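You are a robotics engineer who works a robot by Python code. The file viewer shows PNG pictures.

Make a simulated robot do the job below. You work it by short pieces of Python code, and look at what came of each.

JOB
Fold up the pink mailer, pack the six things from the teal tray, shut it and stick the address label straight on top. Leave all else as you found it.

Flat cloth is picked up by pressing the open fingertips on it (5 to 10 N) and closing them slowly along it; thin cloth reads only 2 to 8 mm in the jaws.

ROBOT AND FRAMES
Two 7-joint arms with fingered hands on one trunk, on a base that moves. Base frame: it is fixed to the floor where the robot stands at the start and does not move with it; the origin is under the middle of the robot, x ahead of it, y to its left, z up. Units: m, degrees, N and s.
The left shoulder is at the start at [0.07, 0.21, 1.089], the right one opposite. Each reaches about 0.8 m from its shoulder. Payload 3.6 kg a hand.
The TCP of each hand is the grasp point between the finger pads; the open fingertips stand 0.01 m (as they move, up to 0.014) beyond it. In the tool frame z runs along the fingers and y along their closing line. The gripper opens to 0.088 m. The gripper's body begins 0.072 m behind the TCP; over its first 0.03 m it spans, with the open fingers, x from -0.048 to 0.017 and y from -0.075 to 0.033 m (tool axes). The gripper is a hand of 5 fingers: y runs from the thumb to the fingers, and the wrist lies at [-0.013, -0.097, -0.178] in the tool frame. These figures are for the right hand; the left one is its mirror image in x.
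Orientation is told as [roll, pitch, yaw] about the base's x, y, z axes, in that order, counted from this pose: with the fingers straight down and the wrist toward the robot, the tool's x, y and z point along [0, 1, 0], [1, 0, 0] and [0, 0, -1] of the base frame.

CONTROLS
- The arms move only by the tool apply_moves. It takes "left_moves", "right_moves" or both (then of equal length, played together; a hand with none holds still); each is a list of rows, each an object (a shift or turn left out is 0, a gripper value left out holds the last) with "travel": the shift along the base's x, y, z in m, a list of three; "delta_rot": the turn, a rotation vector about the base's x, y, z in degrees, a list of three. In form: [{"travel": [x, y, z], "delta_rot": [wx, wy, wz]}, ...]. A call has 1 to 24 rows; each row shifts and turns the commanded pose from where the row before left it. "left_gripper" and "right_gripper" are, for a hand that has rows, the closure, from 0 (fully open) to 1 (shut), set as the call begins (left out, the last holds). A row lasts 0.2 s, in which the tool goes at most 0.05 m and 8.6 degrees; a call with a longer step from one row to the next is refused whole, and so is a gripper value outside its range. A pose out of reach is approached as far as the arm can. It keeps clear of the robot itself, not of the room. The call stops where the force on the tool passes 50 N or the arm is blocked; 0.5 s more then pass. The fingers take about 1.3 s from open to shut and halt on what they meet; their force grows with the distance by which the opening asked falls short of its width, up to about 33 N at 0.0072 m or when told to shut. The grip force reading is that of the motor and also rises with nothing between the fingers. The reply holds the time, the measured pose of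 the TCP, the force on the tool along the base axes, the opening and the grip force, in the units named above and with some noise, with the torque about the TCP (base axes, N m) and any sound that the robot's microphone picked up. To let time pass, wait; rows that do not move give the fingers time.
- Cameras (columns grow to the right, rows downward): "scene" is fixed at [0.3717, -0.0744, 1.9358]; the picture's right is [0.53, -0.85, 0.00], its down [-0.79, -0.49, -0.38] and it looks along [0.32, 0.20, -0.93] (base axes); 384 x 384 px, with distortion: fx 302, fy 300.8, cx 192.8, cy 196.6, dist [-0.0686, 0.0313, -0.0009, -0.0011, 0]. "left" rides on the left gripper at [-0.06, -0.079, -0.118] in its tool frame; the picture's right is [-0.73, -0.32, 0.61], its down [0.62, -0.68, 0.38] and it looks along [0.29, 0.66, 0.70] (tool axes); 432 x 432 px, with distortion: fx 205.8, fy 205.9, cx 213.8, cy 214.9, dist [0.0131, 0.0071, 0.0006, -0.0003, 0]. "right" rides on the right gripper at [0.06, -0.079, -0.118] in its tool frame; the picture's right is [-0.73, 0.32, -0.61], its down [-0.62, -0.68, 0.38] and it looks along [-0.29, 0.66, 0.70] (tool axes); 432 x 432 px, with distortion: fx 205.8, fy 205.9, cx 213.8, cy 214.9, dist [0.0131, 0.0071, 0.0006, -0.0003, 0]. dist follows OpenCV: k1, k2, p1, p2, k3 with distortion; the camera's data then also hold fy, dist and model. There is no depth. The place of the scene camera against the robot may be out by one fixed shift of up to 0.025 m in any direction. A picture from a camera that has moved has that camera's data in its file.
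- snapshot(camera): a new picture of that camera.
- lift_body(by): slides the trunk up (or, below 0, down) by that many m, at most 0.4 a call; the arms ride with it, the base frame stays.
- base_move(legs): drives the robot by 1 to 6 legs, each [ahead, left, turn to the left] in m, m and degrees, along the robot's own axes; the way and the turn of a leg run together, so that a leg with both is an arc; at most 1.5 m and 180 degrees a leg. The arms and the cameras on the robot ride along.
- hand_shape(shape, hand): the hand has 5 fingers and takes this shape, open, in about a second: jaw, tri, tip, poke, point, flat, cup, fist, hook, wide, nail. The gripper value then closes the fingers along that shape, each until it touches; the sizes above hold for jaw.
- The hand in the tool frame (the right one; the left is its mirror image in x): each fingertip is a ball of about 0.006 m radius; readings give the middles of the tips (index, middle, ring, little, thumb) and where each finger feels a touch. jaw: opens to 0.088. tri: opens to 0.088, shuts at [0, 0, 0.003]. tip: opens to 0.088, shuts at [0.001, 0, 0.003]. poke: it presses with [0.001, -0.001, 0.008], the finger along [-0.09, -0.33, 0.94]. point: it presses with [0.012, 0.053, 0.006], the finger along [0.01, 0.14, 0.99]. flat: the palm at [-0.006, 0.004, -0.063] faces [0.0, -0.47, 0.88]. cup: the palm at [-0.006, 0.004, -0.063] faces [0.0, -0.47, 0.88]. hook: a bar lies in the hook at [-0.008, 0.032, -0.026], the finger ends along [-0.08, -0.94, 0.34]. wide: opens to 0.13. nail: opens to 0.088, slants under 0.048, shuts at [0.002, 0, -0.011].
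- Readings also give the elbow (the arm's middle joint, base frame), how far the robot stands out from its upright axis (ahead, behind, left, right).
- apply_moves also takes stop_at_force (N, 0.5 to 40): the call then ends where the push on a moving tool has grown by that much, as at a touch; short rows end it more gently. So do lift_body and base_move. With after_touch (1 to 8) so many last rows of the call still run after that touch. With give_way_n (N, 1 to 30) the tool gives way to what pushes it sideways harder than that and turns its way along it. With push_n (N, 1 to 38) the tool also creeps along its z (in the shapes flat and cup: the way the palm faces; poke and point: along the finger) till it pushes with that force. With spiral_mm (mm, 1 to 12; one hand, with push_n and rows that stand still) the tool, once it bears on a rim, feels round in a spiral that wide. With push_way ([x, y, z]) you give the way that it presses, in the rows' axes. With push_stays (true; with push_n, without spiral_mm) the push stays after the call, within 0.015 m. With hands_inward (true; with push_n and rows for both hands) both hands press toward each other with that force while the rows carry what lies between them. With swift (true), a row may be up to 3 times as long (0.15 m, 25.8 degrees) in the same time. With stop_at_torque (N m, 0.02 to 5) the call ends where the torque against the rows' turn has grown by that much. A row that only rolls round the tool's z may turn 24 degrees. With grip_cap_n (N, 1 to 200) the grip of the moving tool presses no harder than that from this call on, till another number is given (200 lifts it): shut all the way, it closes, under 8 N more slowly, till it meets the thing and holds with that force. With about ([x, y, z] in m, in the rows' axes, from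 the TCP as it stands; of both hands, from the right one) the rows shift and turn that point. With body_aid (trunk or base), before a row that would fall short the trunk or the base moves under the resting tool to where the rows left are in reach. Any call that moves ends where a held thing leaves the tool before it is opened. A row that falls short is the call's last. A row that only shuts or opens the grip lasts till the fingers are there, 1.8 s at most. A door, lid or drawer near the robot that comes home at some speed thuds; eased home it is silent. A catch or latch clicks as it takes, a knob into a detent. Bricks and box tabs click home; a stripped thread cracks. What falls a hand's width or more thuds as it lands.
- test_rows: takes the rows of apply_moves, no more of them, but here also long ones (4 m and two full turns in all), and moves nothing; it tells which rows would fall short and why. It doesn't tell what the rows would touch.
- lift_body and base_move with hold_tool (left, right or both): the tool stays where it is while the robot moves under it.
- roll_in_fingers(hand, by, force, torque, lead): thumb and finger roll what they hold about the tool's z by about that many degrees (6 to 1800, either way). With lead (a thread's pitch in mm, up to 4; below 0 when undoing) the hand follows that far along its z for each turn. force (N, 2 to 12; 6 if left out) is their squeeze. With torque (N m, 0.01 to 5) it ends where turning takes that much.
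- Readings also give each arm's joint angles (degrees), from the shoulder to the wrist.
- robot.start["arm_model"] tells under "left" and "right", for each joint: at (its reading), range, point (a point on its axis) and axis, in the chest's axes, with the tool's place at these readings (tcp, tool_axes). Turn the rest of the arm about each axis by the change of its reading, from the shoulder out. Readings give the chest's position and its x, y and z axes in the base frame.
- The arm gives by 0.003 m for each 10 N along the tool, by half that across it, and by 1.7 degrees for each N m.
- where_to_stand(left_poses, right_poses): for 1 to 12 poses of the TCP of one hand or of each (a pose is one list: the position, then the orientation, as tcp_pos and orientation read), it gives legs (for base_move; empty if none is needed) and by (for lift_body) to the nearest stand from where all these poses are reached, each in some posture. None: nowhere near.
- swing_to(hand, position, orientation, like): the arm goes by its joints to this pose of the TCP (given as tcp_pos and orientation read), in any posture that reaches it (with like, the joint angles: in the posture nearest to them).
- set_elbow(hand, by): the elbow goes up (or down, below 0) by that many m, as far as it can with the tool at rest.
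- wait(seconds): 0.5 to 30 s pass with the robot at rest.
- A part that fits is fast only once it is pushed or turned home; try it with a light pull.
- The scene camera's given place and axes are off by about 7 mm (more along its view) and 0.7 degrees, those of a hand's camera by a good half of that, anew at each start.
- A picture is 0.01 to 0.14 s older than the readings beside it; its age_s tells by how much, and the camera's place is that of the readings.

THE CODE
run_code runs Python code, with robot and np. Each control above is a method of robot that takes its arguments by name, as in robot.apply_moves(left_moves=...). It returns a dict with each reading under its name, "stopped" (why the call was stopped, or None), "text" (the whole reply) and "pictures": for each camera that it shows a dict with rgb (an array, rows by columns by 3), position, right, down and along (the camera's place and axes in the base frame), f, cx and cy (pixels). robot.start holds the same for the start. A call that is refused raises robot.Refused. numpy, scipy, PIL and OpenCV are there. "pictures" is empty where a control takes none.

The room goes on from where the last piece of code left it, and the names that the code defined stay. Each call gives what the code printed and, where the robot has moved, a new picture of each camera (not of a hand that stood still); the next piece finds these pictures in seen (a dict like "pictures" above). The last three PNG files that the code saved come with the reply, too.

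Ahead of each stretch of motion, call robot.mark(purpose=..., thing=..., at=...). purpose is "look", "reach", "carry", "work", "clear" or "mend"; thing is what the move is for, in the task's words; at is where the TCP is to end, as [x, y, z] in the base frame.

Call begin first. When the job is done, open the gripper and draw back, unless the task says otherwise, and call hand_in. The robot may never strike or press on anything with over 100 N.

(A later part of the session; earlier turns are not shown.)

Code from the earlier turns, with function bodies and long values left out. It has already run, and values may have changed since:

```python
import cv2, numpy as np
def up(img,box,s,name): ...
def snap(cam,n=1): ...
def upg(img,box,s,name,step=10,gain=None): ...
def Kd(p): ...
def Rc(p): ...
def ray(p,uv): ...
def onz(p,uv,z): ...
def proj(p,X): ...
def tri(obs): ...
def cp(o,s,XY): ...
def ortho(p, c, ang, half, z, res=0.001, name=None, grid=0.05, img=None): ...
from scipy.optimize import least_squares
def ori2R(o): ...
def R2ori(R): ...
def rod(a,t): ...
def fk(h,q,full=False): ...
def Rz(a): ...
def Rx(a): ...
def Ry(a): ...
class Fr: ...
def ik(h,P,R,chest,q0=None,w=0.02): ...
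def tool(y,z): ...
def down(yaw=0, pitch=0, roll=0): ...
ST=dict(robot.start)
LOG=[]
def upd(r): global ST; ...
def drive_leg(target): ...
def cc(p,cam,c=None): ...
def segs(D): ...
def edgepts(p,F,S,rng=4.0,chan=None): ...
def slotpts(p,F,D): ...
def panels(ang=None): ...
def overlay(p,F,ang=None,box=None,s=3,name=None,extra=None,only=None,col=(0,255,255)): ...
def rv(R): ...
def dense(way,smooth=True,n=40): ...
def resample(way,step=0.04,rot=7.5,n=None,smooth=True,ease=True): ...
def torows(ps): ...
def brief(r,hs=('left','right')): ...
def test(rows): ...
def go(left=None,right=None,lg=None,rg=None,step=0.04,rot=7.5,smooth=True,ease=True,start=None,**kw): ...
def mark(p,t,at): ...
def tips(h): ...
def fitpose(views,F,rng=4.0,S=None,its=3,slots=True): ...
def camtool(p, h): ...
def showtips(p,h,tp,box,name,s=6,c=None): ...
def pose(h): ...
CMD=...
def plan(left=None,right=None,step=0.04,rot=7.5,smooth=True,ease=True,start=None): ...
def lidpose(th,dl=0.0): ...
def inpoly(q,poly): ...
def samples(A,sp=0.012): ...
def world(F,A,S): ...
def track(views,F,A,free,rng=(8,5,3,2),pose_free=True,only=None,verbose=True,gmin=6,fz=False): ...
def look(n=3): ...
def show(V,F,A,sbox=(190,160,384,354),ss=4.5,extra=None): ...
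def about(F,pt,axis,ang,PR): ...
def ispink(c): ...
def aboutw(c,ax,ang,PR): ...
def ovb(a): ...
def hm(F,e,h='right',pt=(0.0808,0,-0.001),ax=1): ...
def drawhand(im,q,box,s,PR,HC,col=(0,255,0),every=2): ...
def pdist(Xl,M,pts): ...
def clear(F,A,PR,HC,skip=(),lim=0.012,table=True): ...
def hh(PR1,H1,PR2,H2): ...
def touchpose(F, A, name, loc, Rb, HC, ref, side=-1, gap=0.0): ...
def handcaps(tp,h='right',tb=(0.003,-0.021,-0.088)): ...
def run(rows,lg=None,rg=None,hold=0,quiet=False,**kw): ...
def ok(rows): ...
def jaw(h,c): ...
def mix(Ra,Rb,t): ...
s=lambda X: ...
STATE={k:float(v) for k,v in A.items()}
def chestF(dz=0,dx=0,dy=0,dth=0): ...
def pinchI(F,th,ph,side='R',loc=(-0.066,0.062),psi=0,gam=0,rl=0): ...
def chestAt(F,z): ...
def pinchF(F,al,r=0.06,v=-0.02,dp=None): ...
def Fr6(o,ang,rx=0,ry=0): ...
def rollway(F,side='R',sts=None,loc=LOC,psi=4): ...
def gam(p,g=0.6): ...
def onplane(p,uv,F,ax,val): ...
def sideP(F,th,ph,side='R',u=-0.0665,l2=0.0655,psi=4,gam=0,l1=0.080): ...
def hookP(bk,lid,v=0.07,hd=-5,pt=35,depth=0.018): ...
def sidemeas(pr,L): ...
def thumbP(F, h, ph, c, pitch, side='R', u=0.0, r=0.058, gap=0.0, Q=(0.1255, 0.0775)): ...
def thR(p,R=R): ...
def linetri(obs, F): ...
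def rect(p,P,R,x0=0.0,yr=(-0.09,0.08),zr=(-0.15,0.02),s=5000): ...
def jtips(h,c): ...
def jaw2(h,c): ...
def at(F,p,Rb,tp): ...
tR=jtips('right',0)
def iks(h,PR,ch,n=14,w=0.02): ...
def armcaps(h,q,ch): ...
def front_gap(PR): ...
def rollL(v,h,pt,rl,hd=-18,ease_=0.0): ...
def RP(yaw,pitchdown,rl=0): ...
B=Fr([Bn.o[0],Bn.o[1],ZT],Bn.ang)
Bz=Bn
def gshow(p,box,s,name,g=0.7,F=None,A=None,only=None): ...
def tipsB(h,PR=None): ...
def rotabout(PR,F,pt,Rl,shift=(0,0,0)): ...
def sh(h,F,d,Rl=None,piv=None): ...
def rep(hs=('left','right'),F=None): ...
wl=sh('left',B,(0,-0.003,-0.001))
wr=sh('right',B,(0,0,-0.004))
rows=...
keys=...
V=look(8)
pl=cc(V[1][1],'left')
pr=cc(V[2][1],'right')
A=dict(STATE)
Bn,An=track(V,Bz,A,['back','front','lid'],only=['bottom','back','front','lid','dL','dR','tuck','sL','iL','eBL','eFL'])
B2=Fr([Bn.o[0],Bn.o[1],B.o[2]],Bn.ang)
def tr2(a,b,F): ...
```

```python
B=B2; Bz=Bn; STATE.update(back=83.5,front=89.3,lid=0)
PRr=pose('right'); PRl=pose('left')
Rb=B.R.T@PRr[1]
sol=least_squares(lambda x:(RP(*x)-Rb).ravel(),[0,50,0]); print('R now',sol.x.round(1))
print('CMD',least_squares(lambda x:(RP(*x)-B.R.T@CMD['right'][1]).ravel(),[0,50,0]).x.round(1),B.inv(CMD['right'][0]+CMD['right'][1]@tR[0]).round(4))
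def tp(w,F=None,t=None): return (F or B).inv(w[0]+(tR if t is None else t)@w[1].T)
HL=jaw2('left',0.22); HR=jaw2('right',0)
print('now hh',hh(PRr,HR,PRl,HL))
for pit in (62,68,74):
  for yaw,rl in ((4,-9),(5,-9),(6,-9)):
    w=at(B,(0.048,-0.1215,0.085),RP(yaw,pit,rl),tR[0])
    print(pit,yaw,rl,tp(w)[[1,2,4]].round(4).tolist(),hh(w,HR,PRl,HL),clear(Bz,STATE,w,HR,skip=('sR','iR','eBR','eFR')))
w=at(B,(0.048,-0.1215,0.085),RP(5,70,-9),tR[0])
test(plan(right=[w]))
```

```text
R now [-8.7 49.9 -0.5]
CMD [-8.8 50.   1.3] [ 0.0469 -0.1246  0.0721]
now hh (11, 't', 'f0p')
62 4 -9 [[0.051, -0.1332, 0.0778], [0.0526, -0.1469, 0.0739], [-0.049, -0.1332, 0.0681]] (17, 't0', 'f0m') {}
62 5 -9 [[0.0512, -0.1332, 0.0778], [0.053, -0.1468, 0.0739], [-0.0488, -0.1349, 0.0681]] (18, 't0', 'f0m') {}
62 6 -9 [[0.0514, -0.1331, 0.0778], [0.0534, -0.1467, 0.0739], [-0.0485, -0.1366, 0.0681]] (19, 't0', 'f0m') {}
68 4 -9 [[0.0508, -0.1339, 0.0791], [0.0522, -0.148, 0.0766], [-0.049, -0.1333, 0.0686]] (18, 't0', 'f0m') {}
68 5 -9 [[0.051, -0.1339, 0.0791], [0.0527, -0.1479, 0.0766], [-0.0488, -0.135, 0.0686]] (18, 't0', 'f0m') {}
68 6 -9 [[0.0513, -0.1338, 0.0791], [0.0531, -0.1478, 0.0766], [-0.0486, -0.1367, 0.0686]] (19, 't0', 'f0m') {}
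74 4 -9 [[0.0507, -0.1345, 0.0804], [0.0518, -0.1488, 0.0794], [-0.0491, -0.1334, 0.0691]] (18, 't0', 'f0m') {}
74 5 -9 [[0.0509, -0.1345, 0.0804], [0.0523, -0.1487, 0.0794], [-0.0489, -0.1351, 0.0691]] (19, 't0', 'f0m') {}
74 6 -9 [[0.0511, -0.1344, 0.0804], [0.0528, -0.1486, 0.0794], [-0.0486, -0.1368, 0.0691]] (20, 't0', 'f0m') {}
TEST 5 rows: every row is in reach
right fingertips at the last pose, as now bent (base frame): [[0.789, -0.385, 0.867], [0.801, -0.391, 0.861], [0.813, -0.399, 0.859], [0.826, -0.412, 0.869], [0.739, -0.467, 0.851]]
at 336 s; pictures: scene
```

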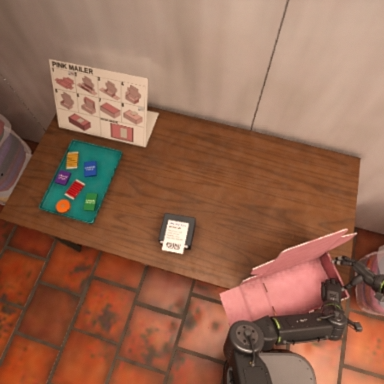

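```python
W=[at(B,(0.048,-0.1248,0.081),RP(-7.5,52,7),tR[0]),
   at(B,(0.048,-0.1240,0.0830),RP(0,59,7),tR[0]),
   at(B,(0.048,-0.1230,0.0840),RP(7,66,4),tR[0]),
   at(B,(0.048,-0.1215,0.0845),RP(6.5,72,-9),tR[0])]
for w in W: print(tp(w)[[0,1,4]].round(4).tolist(),hh(w,HR,PRl,HL))
rows=ok(plan(right=W,rot=4.5,smooth=False))
mark('work','right inner wall: press its top down',W[-1][0])
r=run(rows,hold=1)
rep()
V=look(4); pl=cc(V[1][1],'left'); pr=cc(V[2][1],'right')
gshow(pl,(110,110,310,310),4.5,'a.png'); gshow(pr,None,2.2,'b.png')
```

```text
[[0.048, -0.1248, 0.081], [0.0465, -0.1351, 0.0715], [-0.0503, -0.1165, 0.0908]] (9, 't', 'f0p')
[[0.048, -0.124, 0.083], [0.048, -0.1355, 0.0749], [-0.0505, -0.1288, 0.0934]] (17, 't0', 'f0p')
[[0.048, -0.123, 0.084], [0.05, -0.1352, 0.0773], [-0.0495, -0.14, 0.0898]] (25, 't0', 'f0p')
[[0.048, -0.1215, 0.0845], [0.0513, -0.1342, 0.0794], [-0.0485, -0.1376, 0.0684]] (20, 't0', 'f0m')
TEST 11 rows: every row is in reach
right fingertips at the last pose, as now bent (base frame): [[0.789, -0.385, 0.866], [0.802, -0.391, 0.861], [0.814, -0.398, 0.859], [0.826, -0.411, 0.87], [0.741, -0.468, 0.851]]
t 339.4 stopped: None
  right [0.768, -0.4293, 0.8601] [18.0, -8.9, 57.0] F [1.4, -0.4, 1.3] M [0.06, -0.06, -0.09] open 0.0829 grip 0.1 q [91.9, 41.2, -135.3, 97.2, -17.1, -9.7, 134.5]
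  | left_touch: [[-0.0069, 0.04, 0.0032], -, -, -, [0.002, -0.0307, -0.0448]]
  | right_touch: [[0.0035, 0.0485, 0.0056], [-0.0059, 0.0529, 0.0095], -, -, -]
  | right joints allow a turn about the tool's z of: [170.0, -100.0]
  err right [-1.1  0.1 -1.4] [-0.2  0.1  0.6]
left F [-0.9  2.4  3. ] tips [[-0.0305, -0.1137, 0.0358], [-0.0228, -0.1037, 0.0328], [-0.0193, -0.0885, 0.0302], [-0.0915, -0.0744, 0.0314]]
    touch [[-0.0266, -0.1186, 0.0372], None, None, None, [-0.079, -0.0625, 0.0756]]
right F [ 0.6 -1.3  1.3] tips [[0.0478, -0.1174, 0.0838], [0.0514, -0.1334, 0.0775], [0.0524, -0.1469, 0.0756], [-0.0492, -0.1376, 0.0669]]
    touch [[0.0474, -0.1204, 0.079], [0.0537, -0.1274, 0.0731], None, None, None]
at 339 s; pictures: scene, right, a.png, b.png
```

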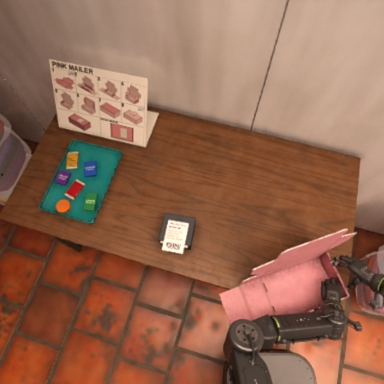

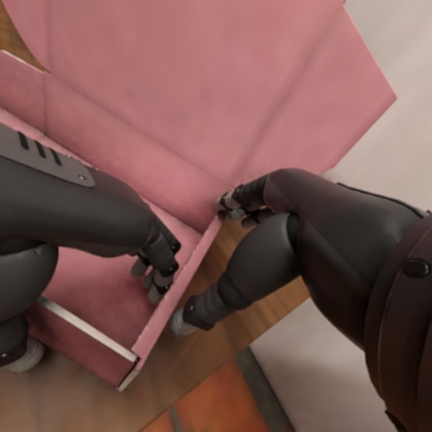

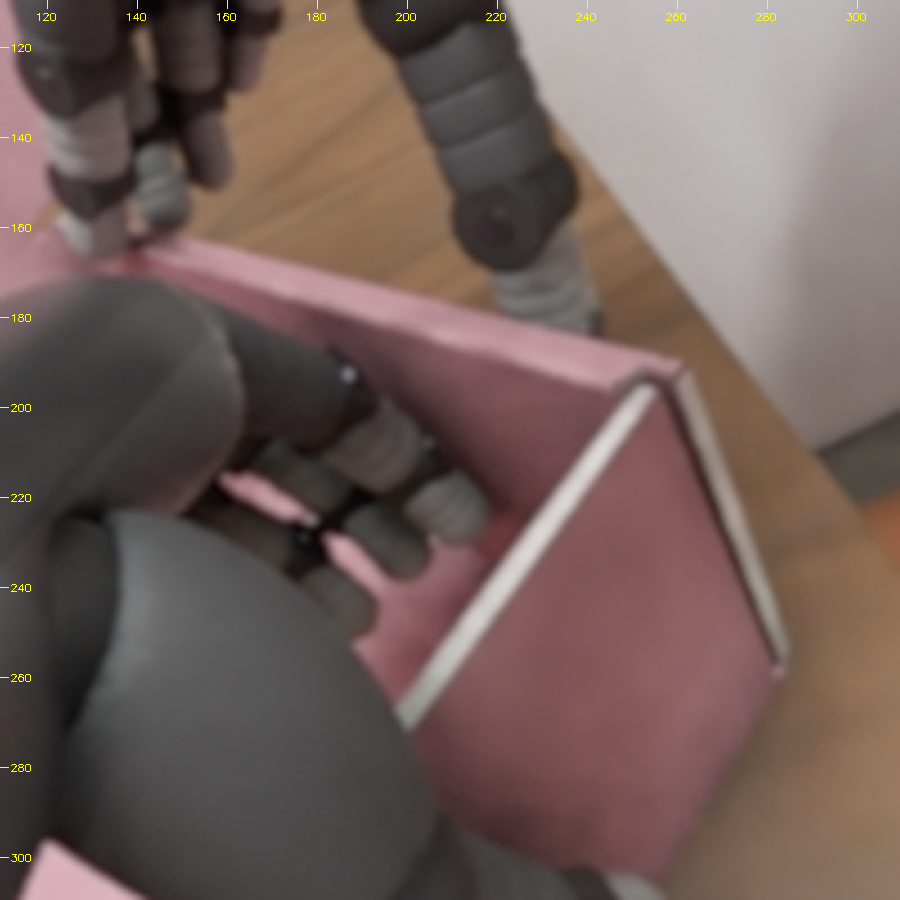

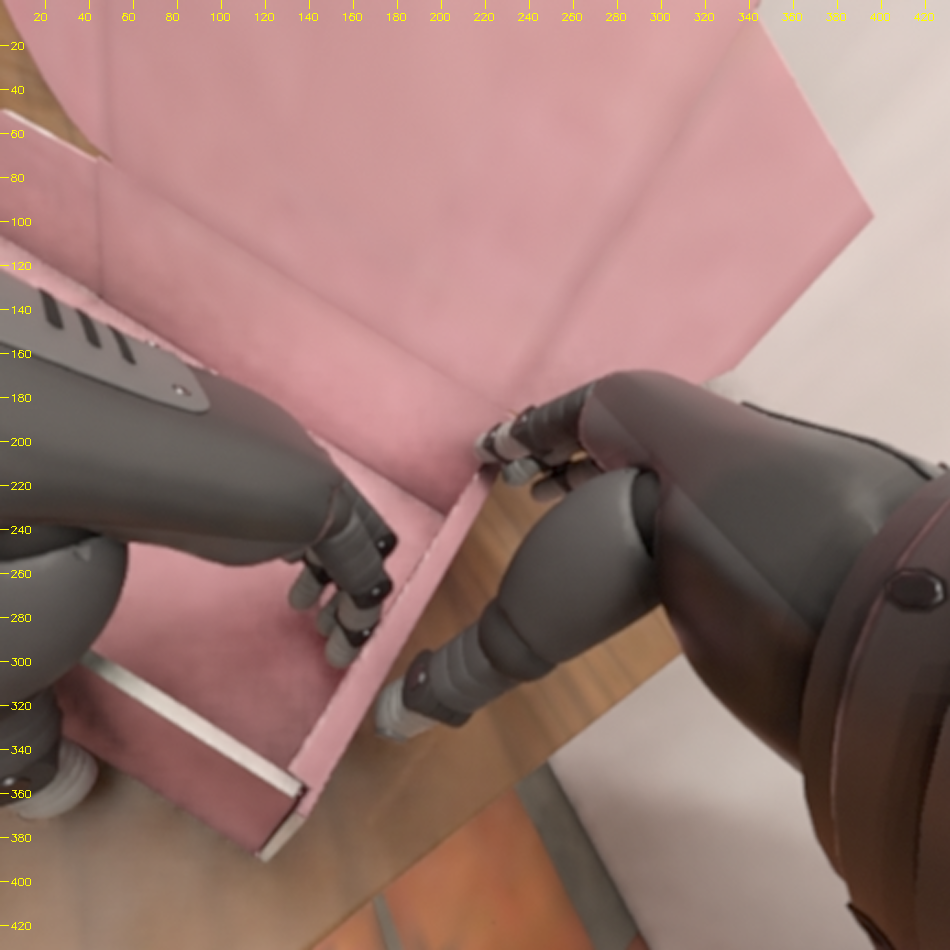

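```python
gshow(pl,(225,175,295,275),10,'a.png'); gshow(pr,(105,325,175,400),12,'b.png'); gshow(pr,(190,175,260,245),12,'c.png')
Bn,An=track(V,Bz,STATE,['back','front','lid'],only=['bottom','back','front','lid','dL','dR','tuck','sL','iL','eBL','eFL'])
print(ST['right_fingertips'])
```

```text
track [-0.1812 -0.0678] 34.4 {'back': 82.4, 'front': 90.3, 'lid': 1.7} med 0.6 [114, 8, 55]
[[0.0077, 0.05, 0.0021], [-0.0098, 0.0506, 0.0032], [-0.0232, 0.0496, 0.0007], [-0.0363, 0.0479, -0.016], [-0.0005, -0.0502, 0.0011]]
at 339 s; pictures: a.png, b.png, c.png
```

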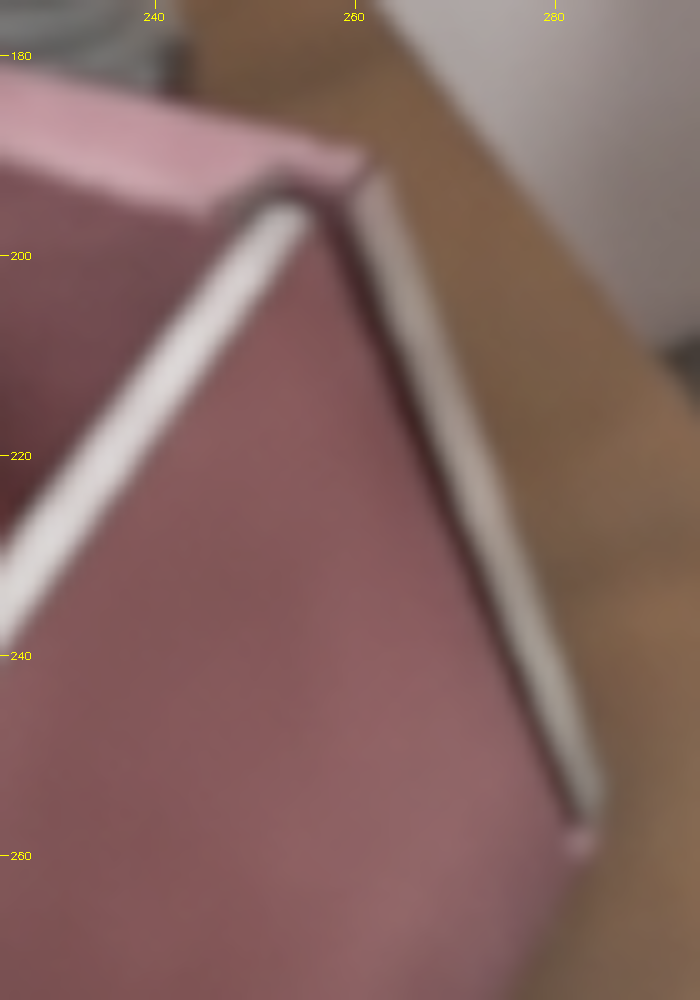

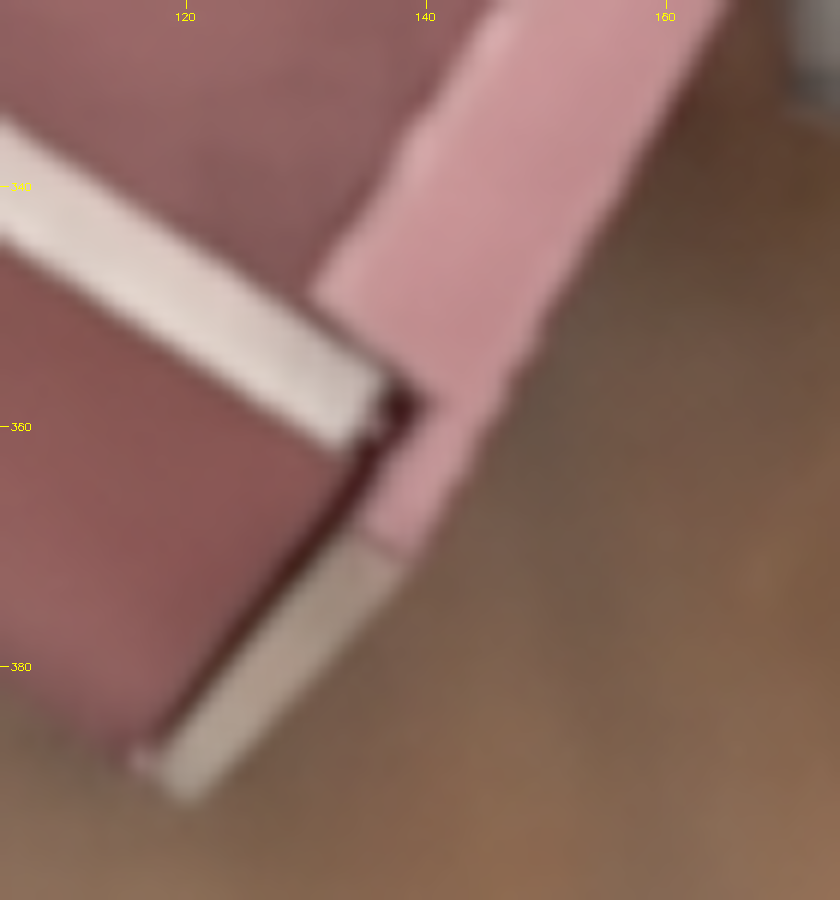

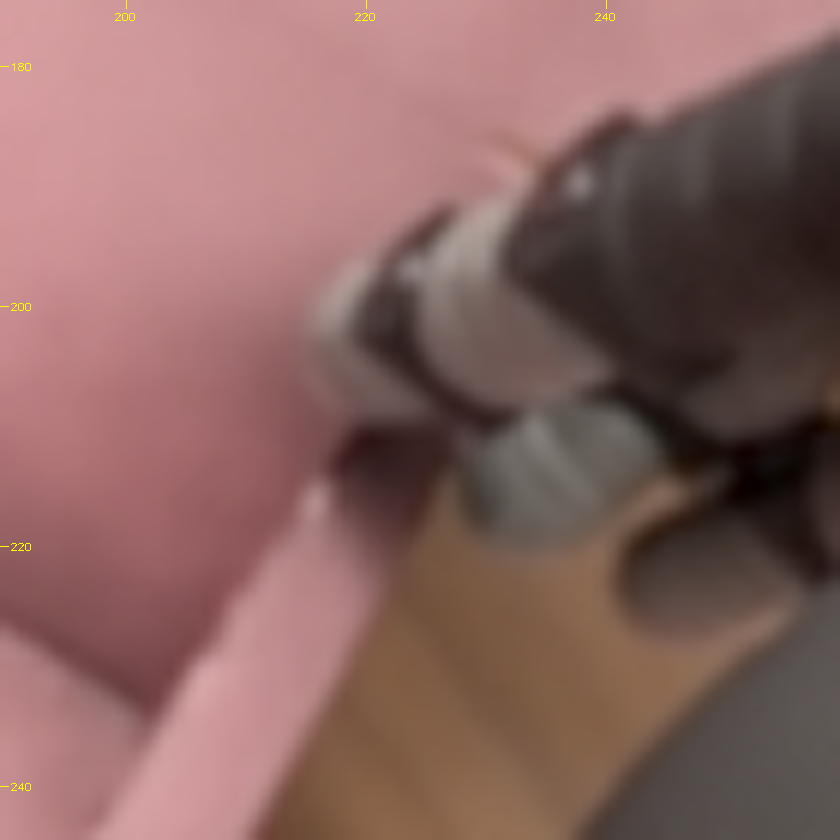

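```python
W=[at(B,(0.048,-0.1222,0.0885),RP(5.5,73,-9),tR[0]),
   at(B,(0.048,-0.1222,0.0880),RP(4.5,73,-9),tR[0])]
r=run({'right':torows([CMD['right']]+W)},hold=1)
rep(('right',)); print(ST['right_fingertips'])
w=at(B,(0.048,-0.1222,0.080),RP(4.5,73,-9),tR[0])
r=run({'right':torows(resample([CMD['right'],w],0.002,1,None,False,False))},hold=2)
rep(); print(ST['right_fingertips'])
```

```text
t 340.6 stopped: None
  right [0.7677, -0.4276, 0.8619] [16.8, -9.0, 55.5] F [2.6, 0.2, -0.3] M [0.01, -0.01, 0.04] open 0.0811 grip 0.1 q [93.9, 40.0, -137.7, 99.3, -15.0, -13.6, 134.5]
  | left_touch: [[-0.0074, 0.0402, 0.0033], -, -, -, [0.0016, -0.0301, -0.0449]]
  | right_touch: [[0.0018, 0.0457, 0.0069], [-0.0055, 0.052, 0.01], -, -, [0.0038, -0.0506, 0.0029]]
  | right joints allow a turn about the tool's z of: [170.0, -110.0]
  err right [-2.8  1.4 -3.2] [ 0.  -0.1  1. ]
right F [ 1.8 -1.9 -0.3] tips [[0.0457, -0.119, 0.0833], [0.0509, -0.1319, 0.0797], [0.0519, -0.1464, 0.0775], [-0.0488, -0.1354, 0.068]]
    touch [[0.0453, -0.1212, 0.0782], [0.0529, -0.1266, 0.0741], None, None, [-0.0501, -0.13, 0.0674]]
[[0.0053, 0.0471, 0.0028], [-0.0087, 0.0504, 0.0029], [-0.0232, 0.0496, 0.0007], [-0.0363, 0.0479, -0.016], [-0.0013, -0.0498, 0.0008]]
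t 344.3 stopped: None
  right [0.7674, -0.4292, 0.86] [16.6, -9.9, 55.5] F [0.3, -4.9, 15.8] M [0.51, -0.42, 0.19] open 0.0779 grip 0.1 q [92.3, 40.5, -136.3, 98.5, -16.0, -13.8, 134.0]
  | left_mean force: [-2.57, 1.81, 0.59]
  | left_touch: [[-0.0071, 0.0403, 0.0043], -, -, -, [0.0037, -0.0296, -0.0465]]
  | right_mean force: [-0.26, -6.15, 15.44]
  | right_touch: [[0.0024, 0.049, 0.0055], [-0.0057, 0.0532, 0.009], -, -, [0.0069, -0.0477, 0.0009]]
  | right joints allow a turn about the tool's z of: [170.0, -100.0]
  err right [-1.   0.6  2.9] [ 0.5 -0.9  1. ]
left F [0.  1.8 0.3] tips [[-0.0307, -0.114, 0.0338], [-0.0221, -0.1039, 0.0314], [-0.0167, -0.0907, 0.0306], [-0.0912, -0.0738, 0.0295]]
    touch [[-0.0272, -0.1198, 0.0351], None, None, None, [-0.0775, -0.0613, 0.0757]]
right F [-3.6 -3.4 15.8] tips [[0.0484, -0.1188, 0.0846], [0.0517, -0.131, 0.08], [0.0523, -0.1464, 0.0779], [-0.0464, -0.1335, 0.0677]]
    touch [[0.0487, -0.1207, 0.0804], [0.0545, -0.127, 0.0756], None, None, [-0.0473, -0.1272, 0.0691]]
[[0.0054, 0.0496, 0.0021], [-0.0079, 0.0509, 0.0032], [-0.0232, 0.0496, 0.0007], [-0.0363, 0.0479, -0.016], [0.0004, -0.0476, 0.0004]]
at 347 s; pictures: scene, right
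```

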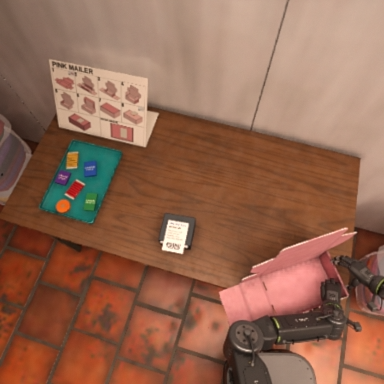

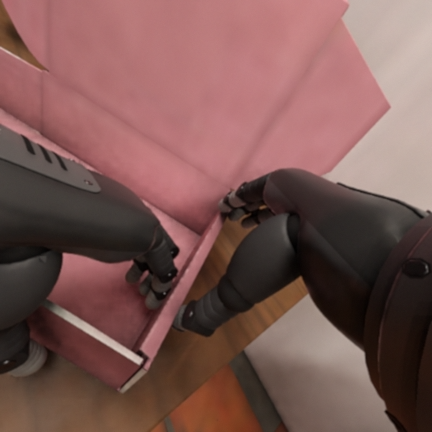

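```python
wl=sh('left',B,(0,-0.005,-0.001))
r=run({'left':torows(resample([CMD['left'],wl],0.002,1,3,False,False))},hold=2)
rep(); print(ST['left_fingertips'],ST['right_fingertips'],B.R.T@np.array(ST['right_moment']))
V=look(4); pl=cc(V[1][1],'left'); pr=cc(V[2][1],'right')
gshow(pl,(110,110,310,310),4.5,'a.png'); gshow(pr,(90,160,290,410),4,'b.png')
```

```text
t 350.3 stopped: None
  left [0.7041, -0.4506, 0.8191] [-16.3, -4.3, 19.6] F [-4.3, 4.4, 1.5] M [0.01, -0.16, 0.18] open 0.0547 grip 0.8 q [56.5, 13.1, -97.1, 92.0, 13.9, -56.9, 95.2]
  | left_mean force: [-4.51, 3.97, 2.11]
  | left_touch: [[-0.0057, 0.0387, 0.0043], -, -, -, [0.0034, -0.0291, -0.0459]]
  | right_mean force: [0.32, -5.37, 15.69]
  | right_touch: [-, [-0.0069, 0.0531, 0.009], -, -, [0.0048, -0.0468, 0.0015]]
  | left joints allow a turn about the tool's z of: [140.0, -50.0]
  err left [-2.1  2.3  3.6] [ 0.7 -0.1  1. ]
left F [0.6 6.1 1.5] tips [[-0.0333, -0.1149, 0.035], [-0.0244, -0.1059, 0.0317], [-0.0223, -0.0909, 0.0291], [-0.0892, -0.0784, 0.0309]]
    touch [[-0.0277, -0.1211, 0.0354], None, None, None, [-0.0774, -0.0654, 0.0757]]
right F [-3.4 -3.4 16.7] tips [[0.0481, -0.119, 0.0844], [0.0503, -0.1321, 0.0801], [0.052, -0.1466, 0.0778], [-0.0471, -0.1341, 0.0682]]
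    touch [None, [0.0542, -0.1283, 0.0751], None, None, [-0.0464, -0.1291, 0.0682]]
[[-0.0034, 0.0307, 0.0034], [0.0094, 0.0336, 0.0033], [0.0234, 0.0277, 0.0014], [0.0355, 0.0303, -0.0103], [-0.0005, -0.0361, 0.0015]] [[0.0054, 0.0496, 0.0021], [-0.0085, 0.0498, 0.0026], [-0.0232, 0.0496, 0.0007], [-0.0363, 0.0479, -0.016], [0.0001, -0.048, -0.0001]] [-0.0378 -0.735   0.16  ]
at 357 s; pictures: scene, a.png, b.png
```

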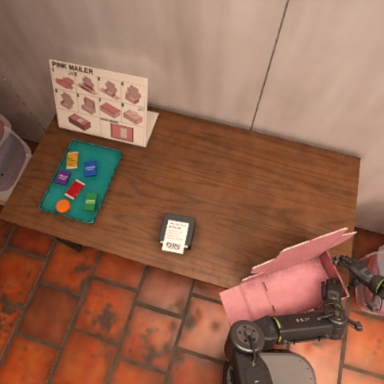

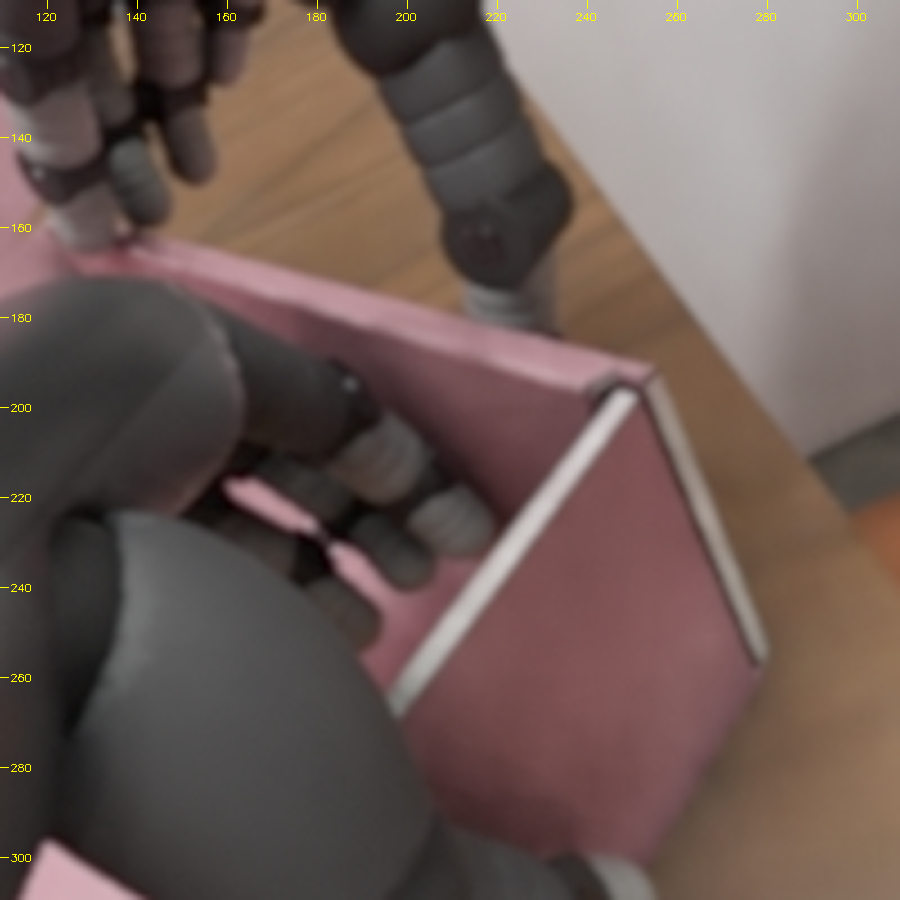

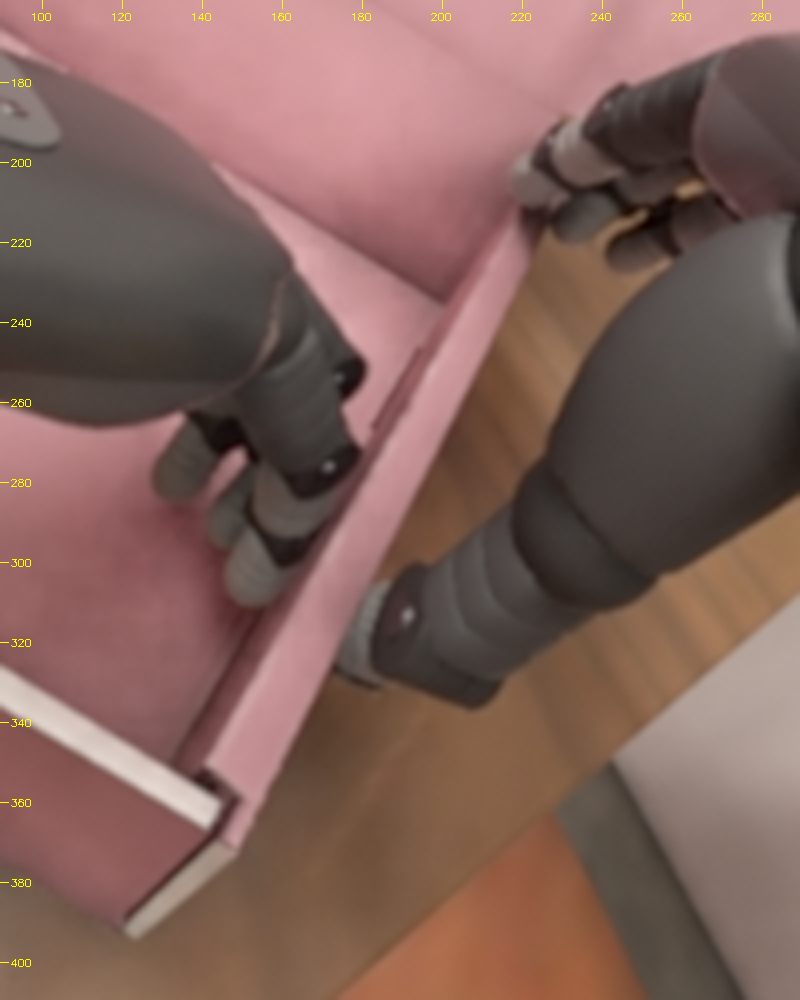

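```python
V=look(10); pl=cc(V[1][1],'left'); pr=cc(V[2][1],'right')
gshow(pr,(165,215,225,290),13,'a.png',0.8); gshow(pr,(115,295,185,400),9,'b.png',0.7); gshow(pl,(225,175,295,275),10,'c.png')
Bn,An=track(V,Bz,STATE,['back','front','lid'],only=['bottom','back','front','lid','dL','dR','tuck','sL','iL','eBL','eFL'])
```

```text
track [-0.1783 -0.068 ] 34.3 {'back': 81.2, 'front': 90.1, 'lid': 3.0} med 0.41 [121, 4, 30]
at 368 s; pictures: a.png, b.png, c.png
```

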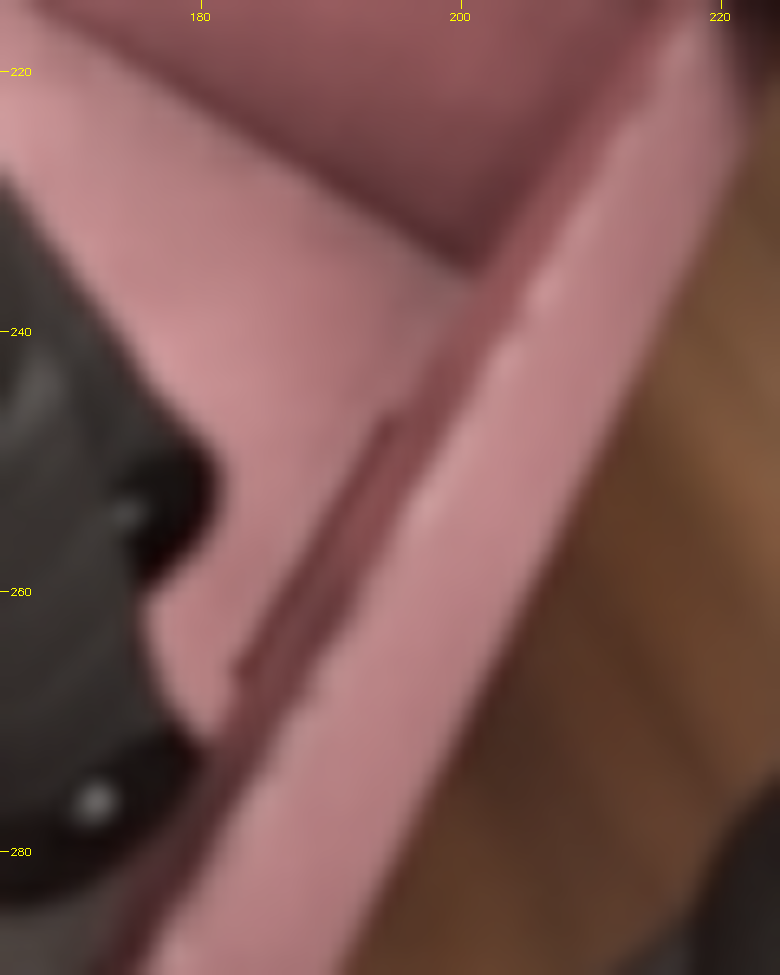

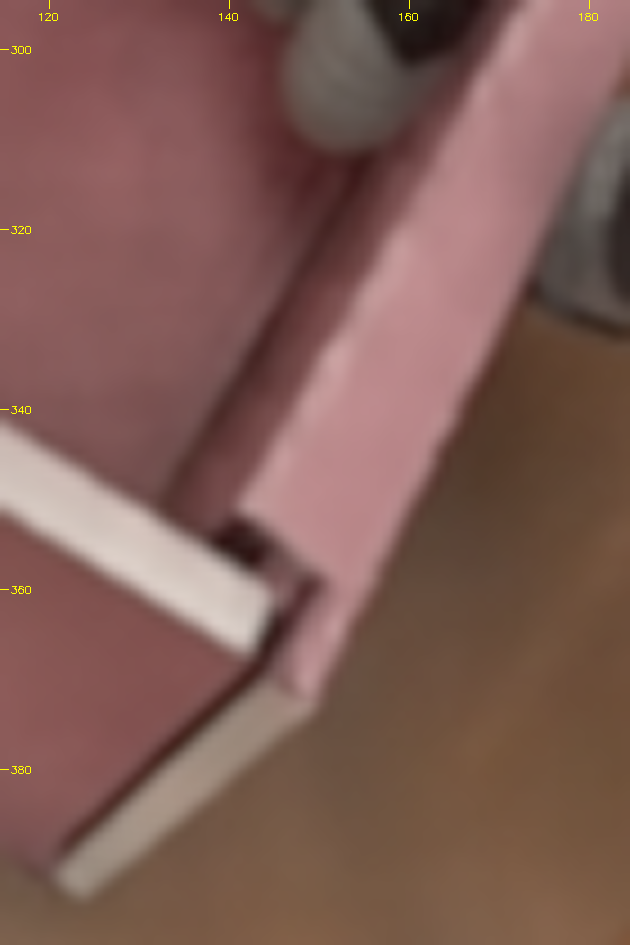

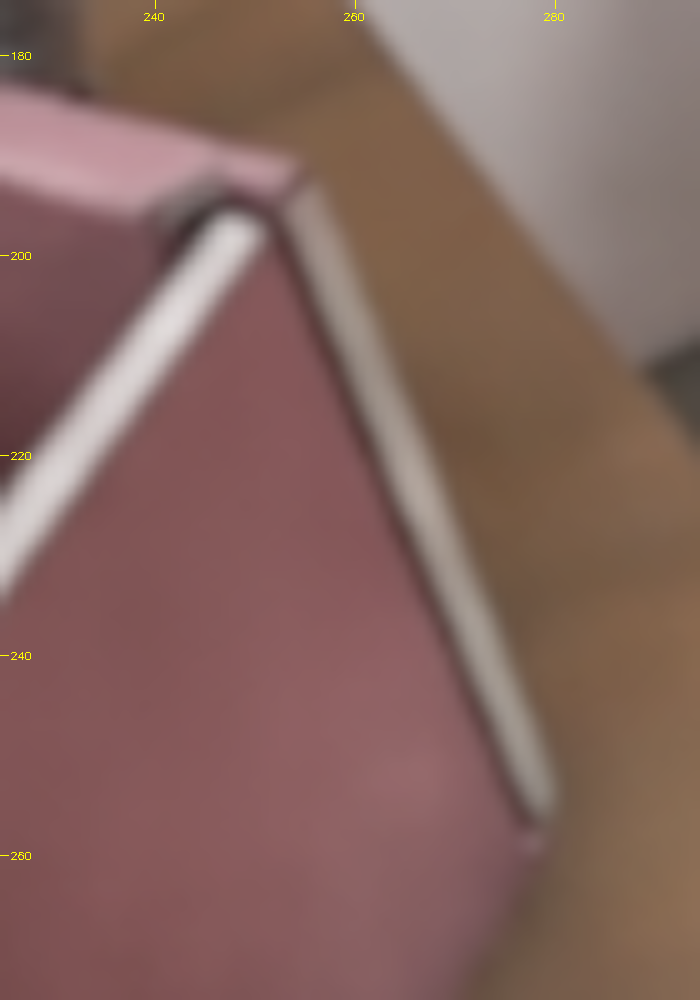

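```python
B3=Fr([Bn.o[0],Bn.o[1],B.o[2]],Bn.ang)
for nm,a_,b_ in [('inner corner',(238.8,196.3),(141,351)),('notch',(246.5,191.5),(150.5,359)),('outer top front',(254.5,191.3),(149,373)),('front wall top outer',(251,197.5),(142.5,367.5)),('front wall top inner',(246.5,195),(145,361)),('outer foot',(280,254),(123.5,394.5))]:
    print(nm,tr2(a_,b_,B))
for uv in [(194,246),(183,266),(201,236),(196,245),(133,350),(152,315)]: print(uv,onplane(pr,uv,B,2,0.0).round(4),onplane(pr,uv,B,2,0.003).round(4))
for uv in [(213,223),(205,238),(196,255),(176,288)]: print('top inner',uv,onplane(pr,uv,B,2,0.078).round(4))
for uv in [(222,224),(205,256),(190,290),(172,327)]: print('top outer',uv,onplane(pr,uv,B,2,0.075).round(4))
print('cam',B.inv(pr['position']))
```

```text
inner corner (array([-0.0739, -0.1212,  0.081 ]), [1.0, 1.3])
notch (array([-0.0739, -0.127 ,  0.0786]), [1.1, 1.6])
outer top front (array([-0.078 , -0.1291,  0.078 ]), [0.5, 0.7])
front wall top outer (array([-0.0773, -0.1256,  0.0765]), [0.7, 1.0])
front wall top inner (array([-0.0754, -0.1251,  0.0784]), [0.8, 1.1])
outer foot (array([-0.0776, -0.13  ,  0.0038]), [0.5, 0.7])
(194, 246) [ 0.0666 -0.1181  0.    ] [ 0.064 -0.118  0.003]
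(183, 266) [ 0.0337 -0.1193  0.    ] [ 0.0315 -0.1192  0.003 ]
(201, 236) [ 0.0875 -0.119   0.    ] [ 0.0846 -0.119   0.003 ]
(196, 245) [ 0.0697 -0.1196 -0.    ] [ 0.067  -0.1195  0.003 ]
(133, 350) [-0.0538 -0.1201  0.    ] [-0.0546 -0.12    0.003 ]
(152, 315) [-0.0258 -0.1185  0.    ] [-0.027  -0.1184  0.003 ]
top inner (213, 223) [ 0.0312 -0.12    0.078 ]
top inner (205, 238) [ 0.0108 -0.1205  0.078 ]
top inner (196, 255) [-0.0083 -0.121   0.078 ]
top inner (176, 288) [-0.0375 -0.1204  0.078 ]
top outer (222, 224) [ 0.0403 -0.1276  0.075 ]
top outer (205, 256) [-0.002  -0.1274  0.075 ]
top outer (190, 290) [-0.0319 -0.1289  0.075 ]
top outer (172, 327) [-0.0558 -0.1292  0.075 ]
cam [-0.1036 -0.114   0.193 ]
at 368 s; pictures: none, as the robot has not moved
```

```python
R1=at(B,(0.046,-0.1228,0.0895),RP(4.0,76,-9),tR[0]); R2=at(B,(0.044,-0.1252,0.0905),RP(2.6,80,-9),tR[0])
for w in (CMD['right'],R1,R2): print(tp(w)[[0,1,4]].round(4).tolist(),hh(w,HR,pose('left'),HL))
L1=sh('left',B,(0,0.003,0))
rows={'right':torows([CMD['right'],mix(CMD['right'],R1,0.5),R1,R2]),'left':torows([CMD['left'],L1,L1,L1])}
r=run(ok(rows),hold=1)
rep(); print(ST['right_fingertips'])
```

```text
[[0.048, -0.1222, 0.08], [0.0508, -0.1351, 0.0752], [-0.049, -0.1349, 0.064]] (17, 't0', 'f0m')
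[[0.046, -0.1228, 0.0895], [0.0486, -0.136, 0.0854], [-0.0512, -0.1347, 0.0738]] (20, 't0', 'f0m')
[[0.044, -0.1252, 0.0905], [0.0461, -0.1387, 0.0873], [-0.0535, -0.1347, 0.0751]] (22, 't', 'f0p')
Traceback (most recent call last):
  File "code137", line 4, in <module>
    rows={'right':torows([CMD['right'],mix(CMD['right'],R1,0.5),R1,R2]),'left':torows([CMD['left'],L1,L1,L1])}
                                       ~~~^^^^^^^^^^^^^^^^^^^^^
  File "code49", line 9, in mix
    def mix(Ra,Rb,t): return Slerp([0,1],Rot.from_matrix([Ra,Rb]))(t).as_matrix()
                                         ~~~~~~~~~~~~~~~^^^^^^^^^
ValueError: setting an array element with a sequence. The requested array has an inhomogeneous shape after 3 dimensions. The detected shape was (2, 2, 3) + inhomogeneous part.
at 372 s; pictures: none, as the robot has not moved
```

```python
def mixP(a_,b_,t): return (a_[0]*(1-t)+b_[0]*t,mix(a_[1],b_[1],t))
rows={'right':torows([CMD['right'],mixP(CMD['right'],R1,0.5),R1,R2]),'left':torows([CMD['left'],L1,L1,L1])}
r=run(ok(rows),hold=1)
rep(); print(ST['right_fingertips'])
```

```text
TEST 3 rows: every row is in reach
left fingertips at the last pose, as now bent (base frame): [[0.734, -0.443, 0.817], [0.732, -0.432, 0.814], [0.723, -0.42, 0.812], [0.719, -0.405, 0.82], [0.671, -0.462, 0.813]]
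right fingertips at the last pose, as now bent (base frame): [[0.79, -0.389, 0.872], [0.802, -0.398, 0.868], [0.813, -0.406, 0.869], [0.823, -0.419, 0.882], [0.738, -0.471, 0.858]]
t 375.6 stopped: None
  right [0.7662, -0.4323, 0.865] [9.9, -9.0, 53.5] F [2.2, -1.2, -1.6] M [0.03, -0.06, 0.12] open 0.0753 grip 0.0 q [98.6, 36.8, -142.4, 104.6, -3.2, -24.3, 125.2]
  left [0.7031, -0.4501, 0.8178] [-16.3, -4.0, 19.4] F [-2.5, 1.2, 1.4] M [0.01, -0.01, 0.1] open 0.0541 grip 0.8 q [56.7, 13.5, -97.0, 93.1, 14.1, -57.5, 95.1]
  | left_touch: [[-0.0065, 0.0365, 0.0041], -, -, -, [0.0024, -0.0286, -0.0459]]
  | right_touch: [-, -, -, -, [0.0042, -0.0469, 0.0014]]
  | left joints allow a turn about the tool's z of: [140.0, -40.0]
  | right joints allow a turn about the tool's z of: [160.0, -150.0]
  err right [-0.4  0.9 -3.2] [-0.3 -0.1  0.9]
  err left [-2.6  0.8  4.1] [0.6 0.2 0.6]
left F [-0.7  2.7  1.4] tips [[-0.0351, -0.1135, 0.0348], [-0.0259, -0.1036, 0.032], [-0.0237, -0.0887, 0.0294], [-0.0898, -0.0769, 0.0321]]
    touch [[-0.0315, -0.1183, 0.0359], None, None, None, [-0.0786, -0.0641, 0.0767]]
right F [ 0.5 -2.5 -1.6] tips [[0.0454, -0.1225, 0.0874], [0.046, -0.1376, 0.0839], [0.0472, -0.1514, 0.0836], [-0.0497, -0.1353, 0.0729]]
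    touch [None, None, None, None, [-0.0503, -0.1303, 0.0728]]
[[0.0059, 0.0502, 0.0019], [-0.0095, 0.0494, 0.0027], [-0.0232, 0.0496, 0.0007], [-0.0363, 0.0479, -0.016], [-0.0007, -0.0466, 0.0005]]
at 379 s; pictures: scene, right
```

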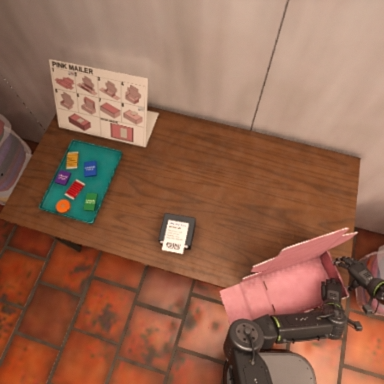

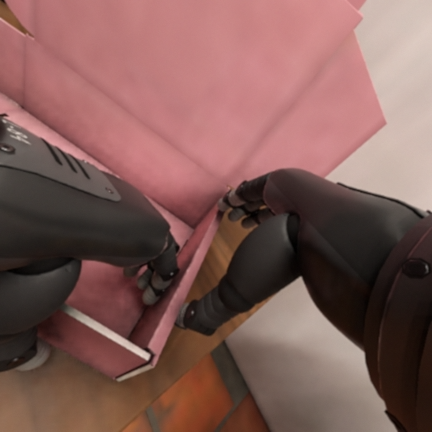

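```python
V=look(4); pl=cc(V[1][1],'left'); pr=cc(V[2][1],'right')
gshow(pl,(100,120,300,300),5,'a.png'); gshow(pr,(100,170,260,400),4.4,'b.png')
Bn,An=track(V,Bz,STATE,['back','front','lid'],only=['bottom','back','front','lid','dL','dR','tuck','sL','iL','eBL','eFL'])
```

```text
track [-0.1768 -0.0684] 33.4 {'back': 81.3, 'front': 89.9, 'lid': 2.9} med 0.42 [116, 11, 52]
at 385 s; pictures: a.png, b.png
```

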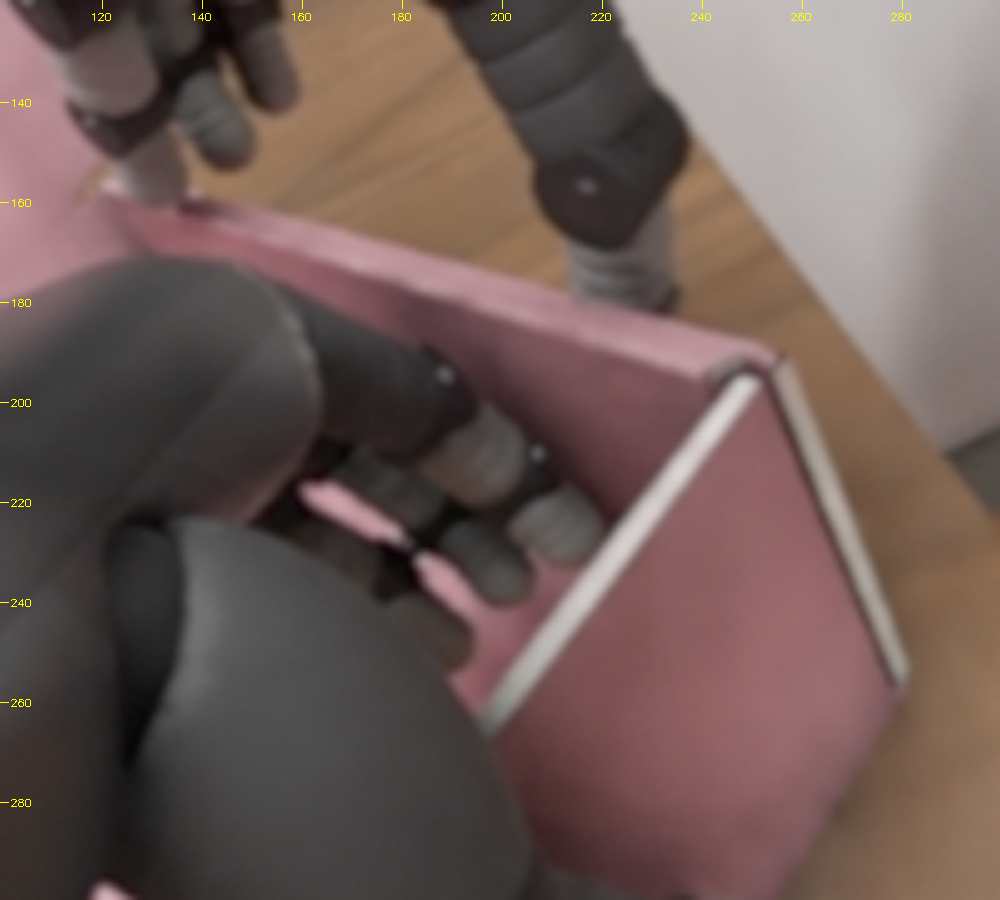

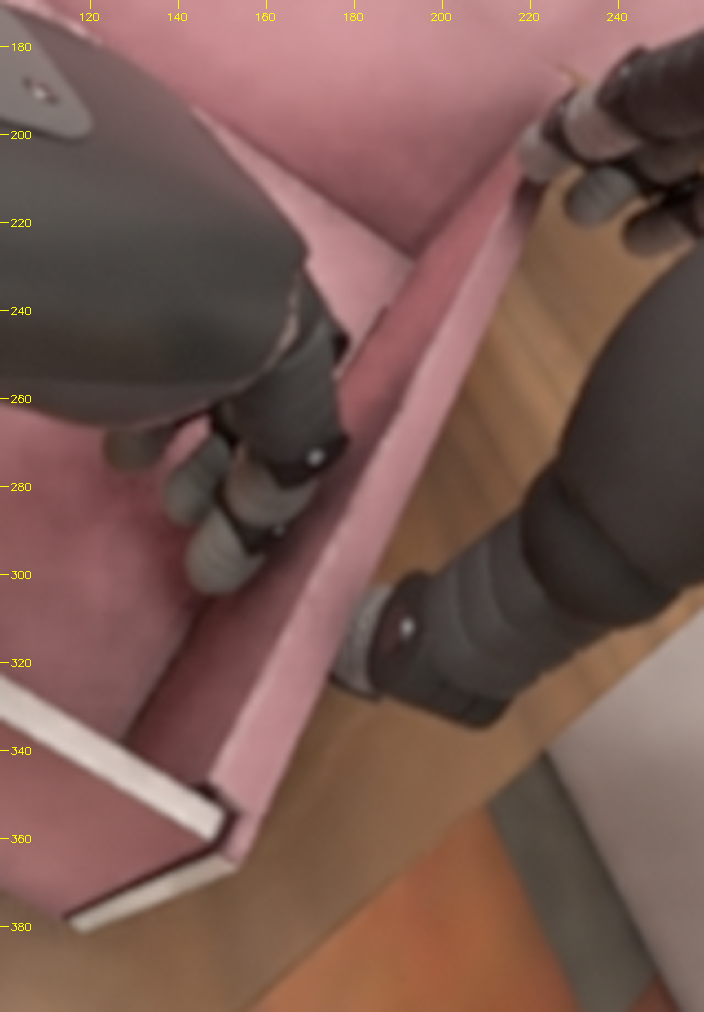

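```python
print(tr2((241,195),(147.5,347),B),tr2((255,191),(154.5,365.5),B))
for uv in [(214,215),(203,236),(190,262),(174,293)]: print('top inner',uv,onplane(pr,uv,B,2,0.080).round(4))
R3=at(B,(0.044,-0.1252,0.0840),RP(2.6,80,-9),tR[0]); R4=at(B,(0.044,-0.1256,0.079),RP(2.6,80,-9),tR[0])
L2=sh('left',B,(0,-0.002,0))
rows={'right':torows([CMD['right'],mixP(CMD['right'],R3,0.5),R3,mixP(R3,R4,0.5),R4]),'left':torows([CMD['left']]*3+[L2]*2)}
r=run(rows,hold=2)
rep(); print(ST['right_fingertips'])
```

```text
(array([-0.0745, -0.1218,  0.0791]), [0.6, 0.7]) (array([-0.0782, -0.1293,  0.0758]), [1.4, 1.7])
top inner (214, 215) [ 0.0355 -0.1215  0.08  ]
top inner (203, 236) [ 0.0063 -0.1213  0.08  ]
top inner (190, 262) [-0.021  -0.1215  0.08  ]
top inner (174, 293) [-0.0455 -0.1214  0.08  ]
t 388.4 stopped: None
  right [0.7661, -0.4335, 0.8568] [9.8, -9.2, 53.8] F [0.3, -0.3, 6.7] M [0.18, -0.16, 0.27] open 0.0762 grip 0.1 q [92.4, 39.7, -136.0, 102.7, -0.1, -23.9, 116.4]
  left [0.7045, -0.4503, 0.8167] [-16.3, -4.1, 19.6] F [-2.2, 2.4, 2.0] M [0.01, -0.08, 0.1] open 0.0512 grip 0.9 q [56.2, 12.9, -97.2, 91.6, 13.5, -56.5, 95.3]
  | left_mean force: [-2.84, 2.95, 1.34]
  | left_touch: [[-0.0105, 0.0379, -0.0081], -, -, -, [0.0032, -0.0275, -0.0474]]
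  | right_mean force: [1.28, -1.31, 6.55]
  | right_touch: [[0.0034, 0.0542, 0.0046], [-0.0059, 0.0501, 0.0052], -, -, [0.0049, -0.0458, 0.0003]]
  | left joints allow a turn about the tool's z of: [140.0, -30.0]
  | right joints allow a turn about the tool's z of: [160.0, -150.0]
  err right [0.2 0.1 0.8] [ 0.  -0.5  1.2]
  err left [-1.3  2.3  2.6] [0.4 0.  0.7]
left F [0.4 3.2 2. ] tips [[-0.0334, -0.1136, 0.0342], [-0.0258, -0.1054, 0.0305], [-0.0235, -0.0904, 0.0278], [-0.0866, -0.0785, 0.0295]]
    touch [[-0.0294, -0.1209, 0.0473], None, None, None, [-0.0753, -0.0655, 0.0763]]
right F [-0.  -0.4  6.7] tips [[0.0466, -0.1234, 0.0835], [0.0469, -0.1382, 0.0792], [0.0478, -0.1522, 0.0785], [-0.0498, -0.1357, 0.0667]]
    touch [[0.0505, -0.1251, 0.0799], [0.0474, -0.1344, 0.0771], None, None, [-0.0487, -0.1308, 0.0676]]
[[0.006, 0.0511, 0.0008], [-0.0093, 0.0497, 0.0024], [-0.0232, 0.0496, 0.0007], [-0.0363, 0.0479, -0.016], [0.0001, -0.0474, 0.0001]]
at 392 s; pictures: scene, right, left
```

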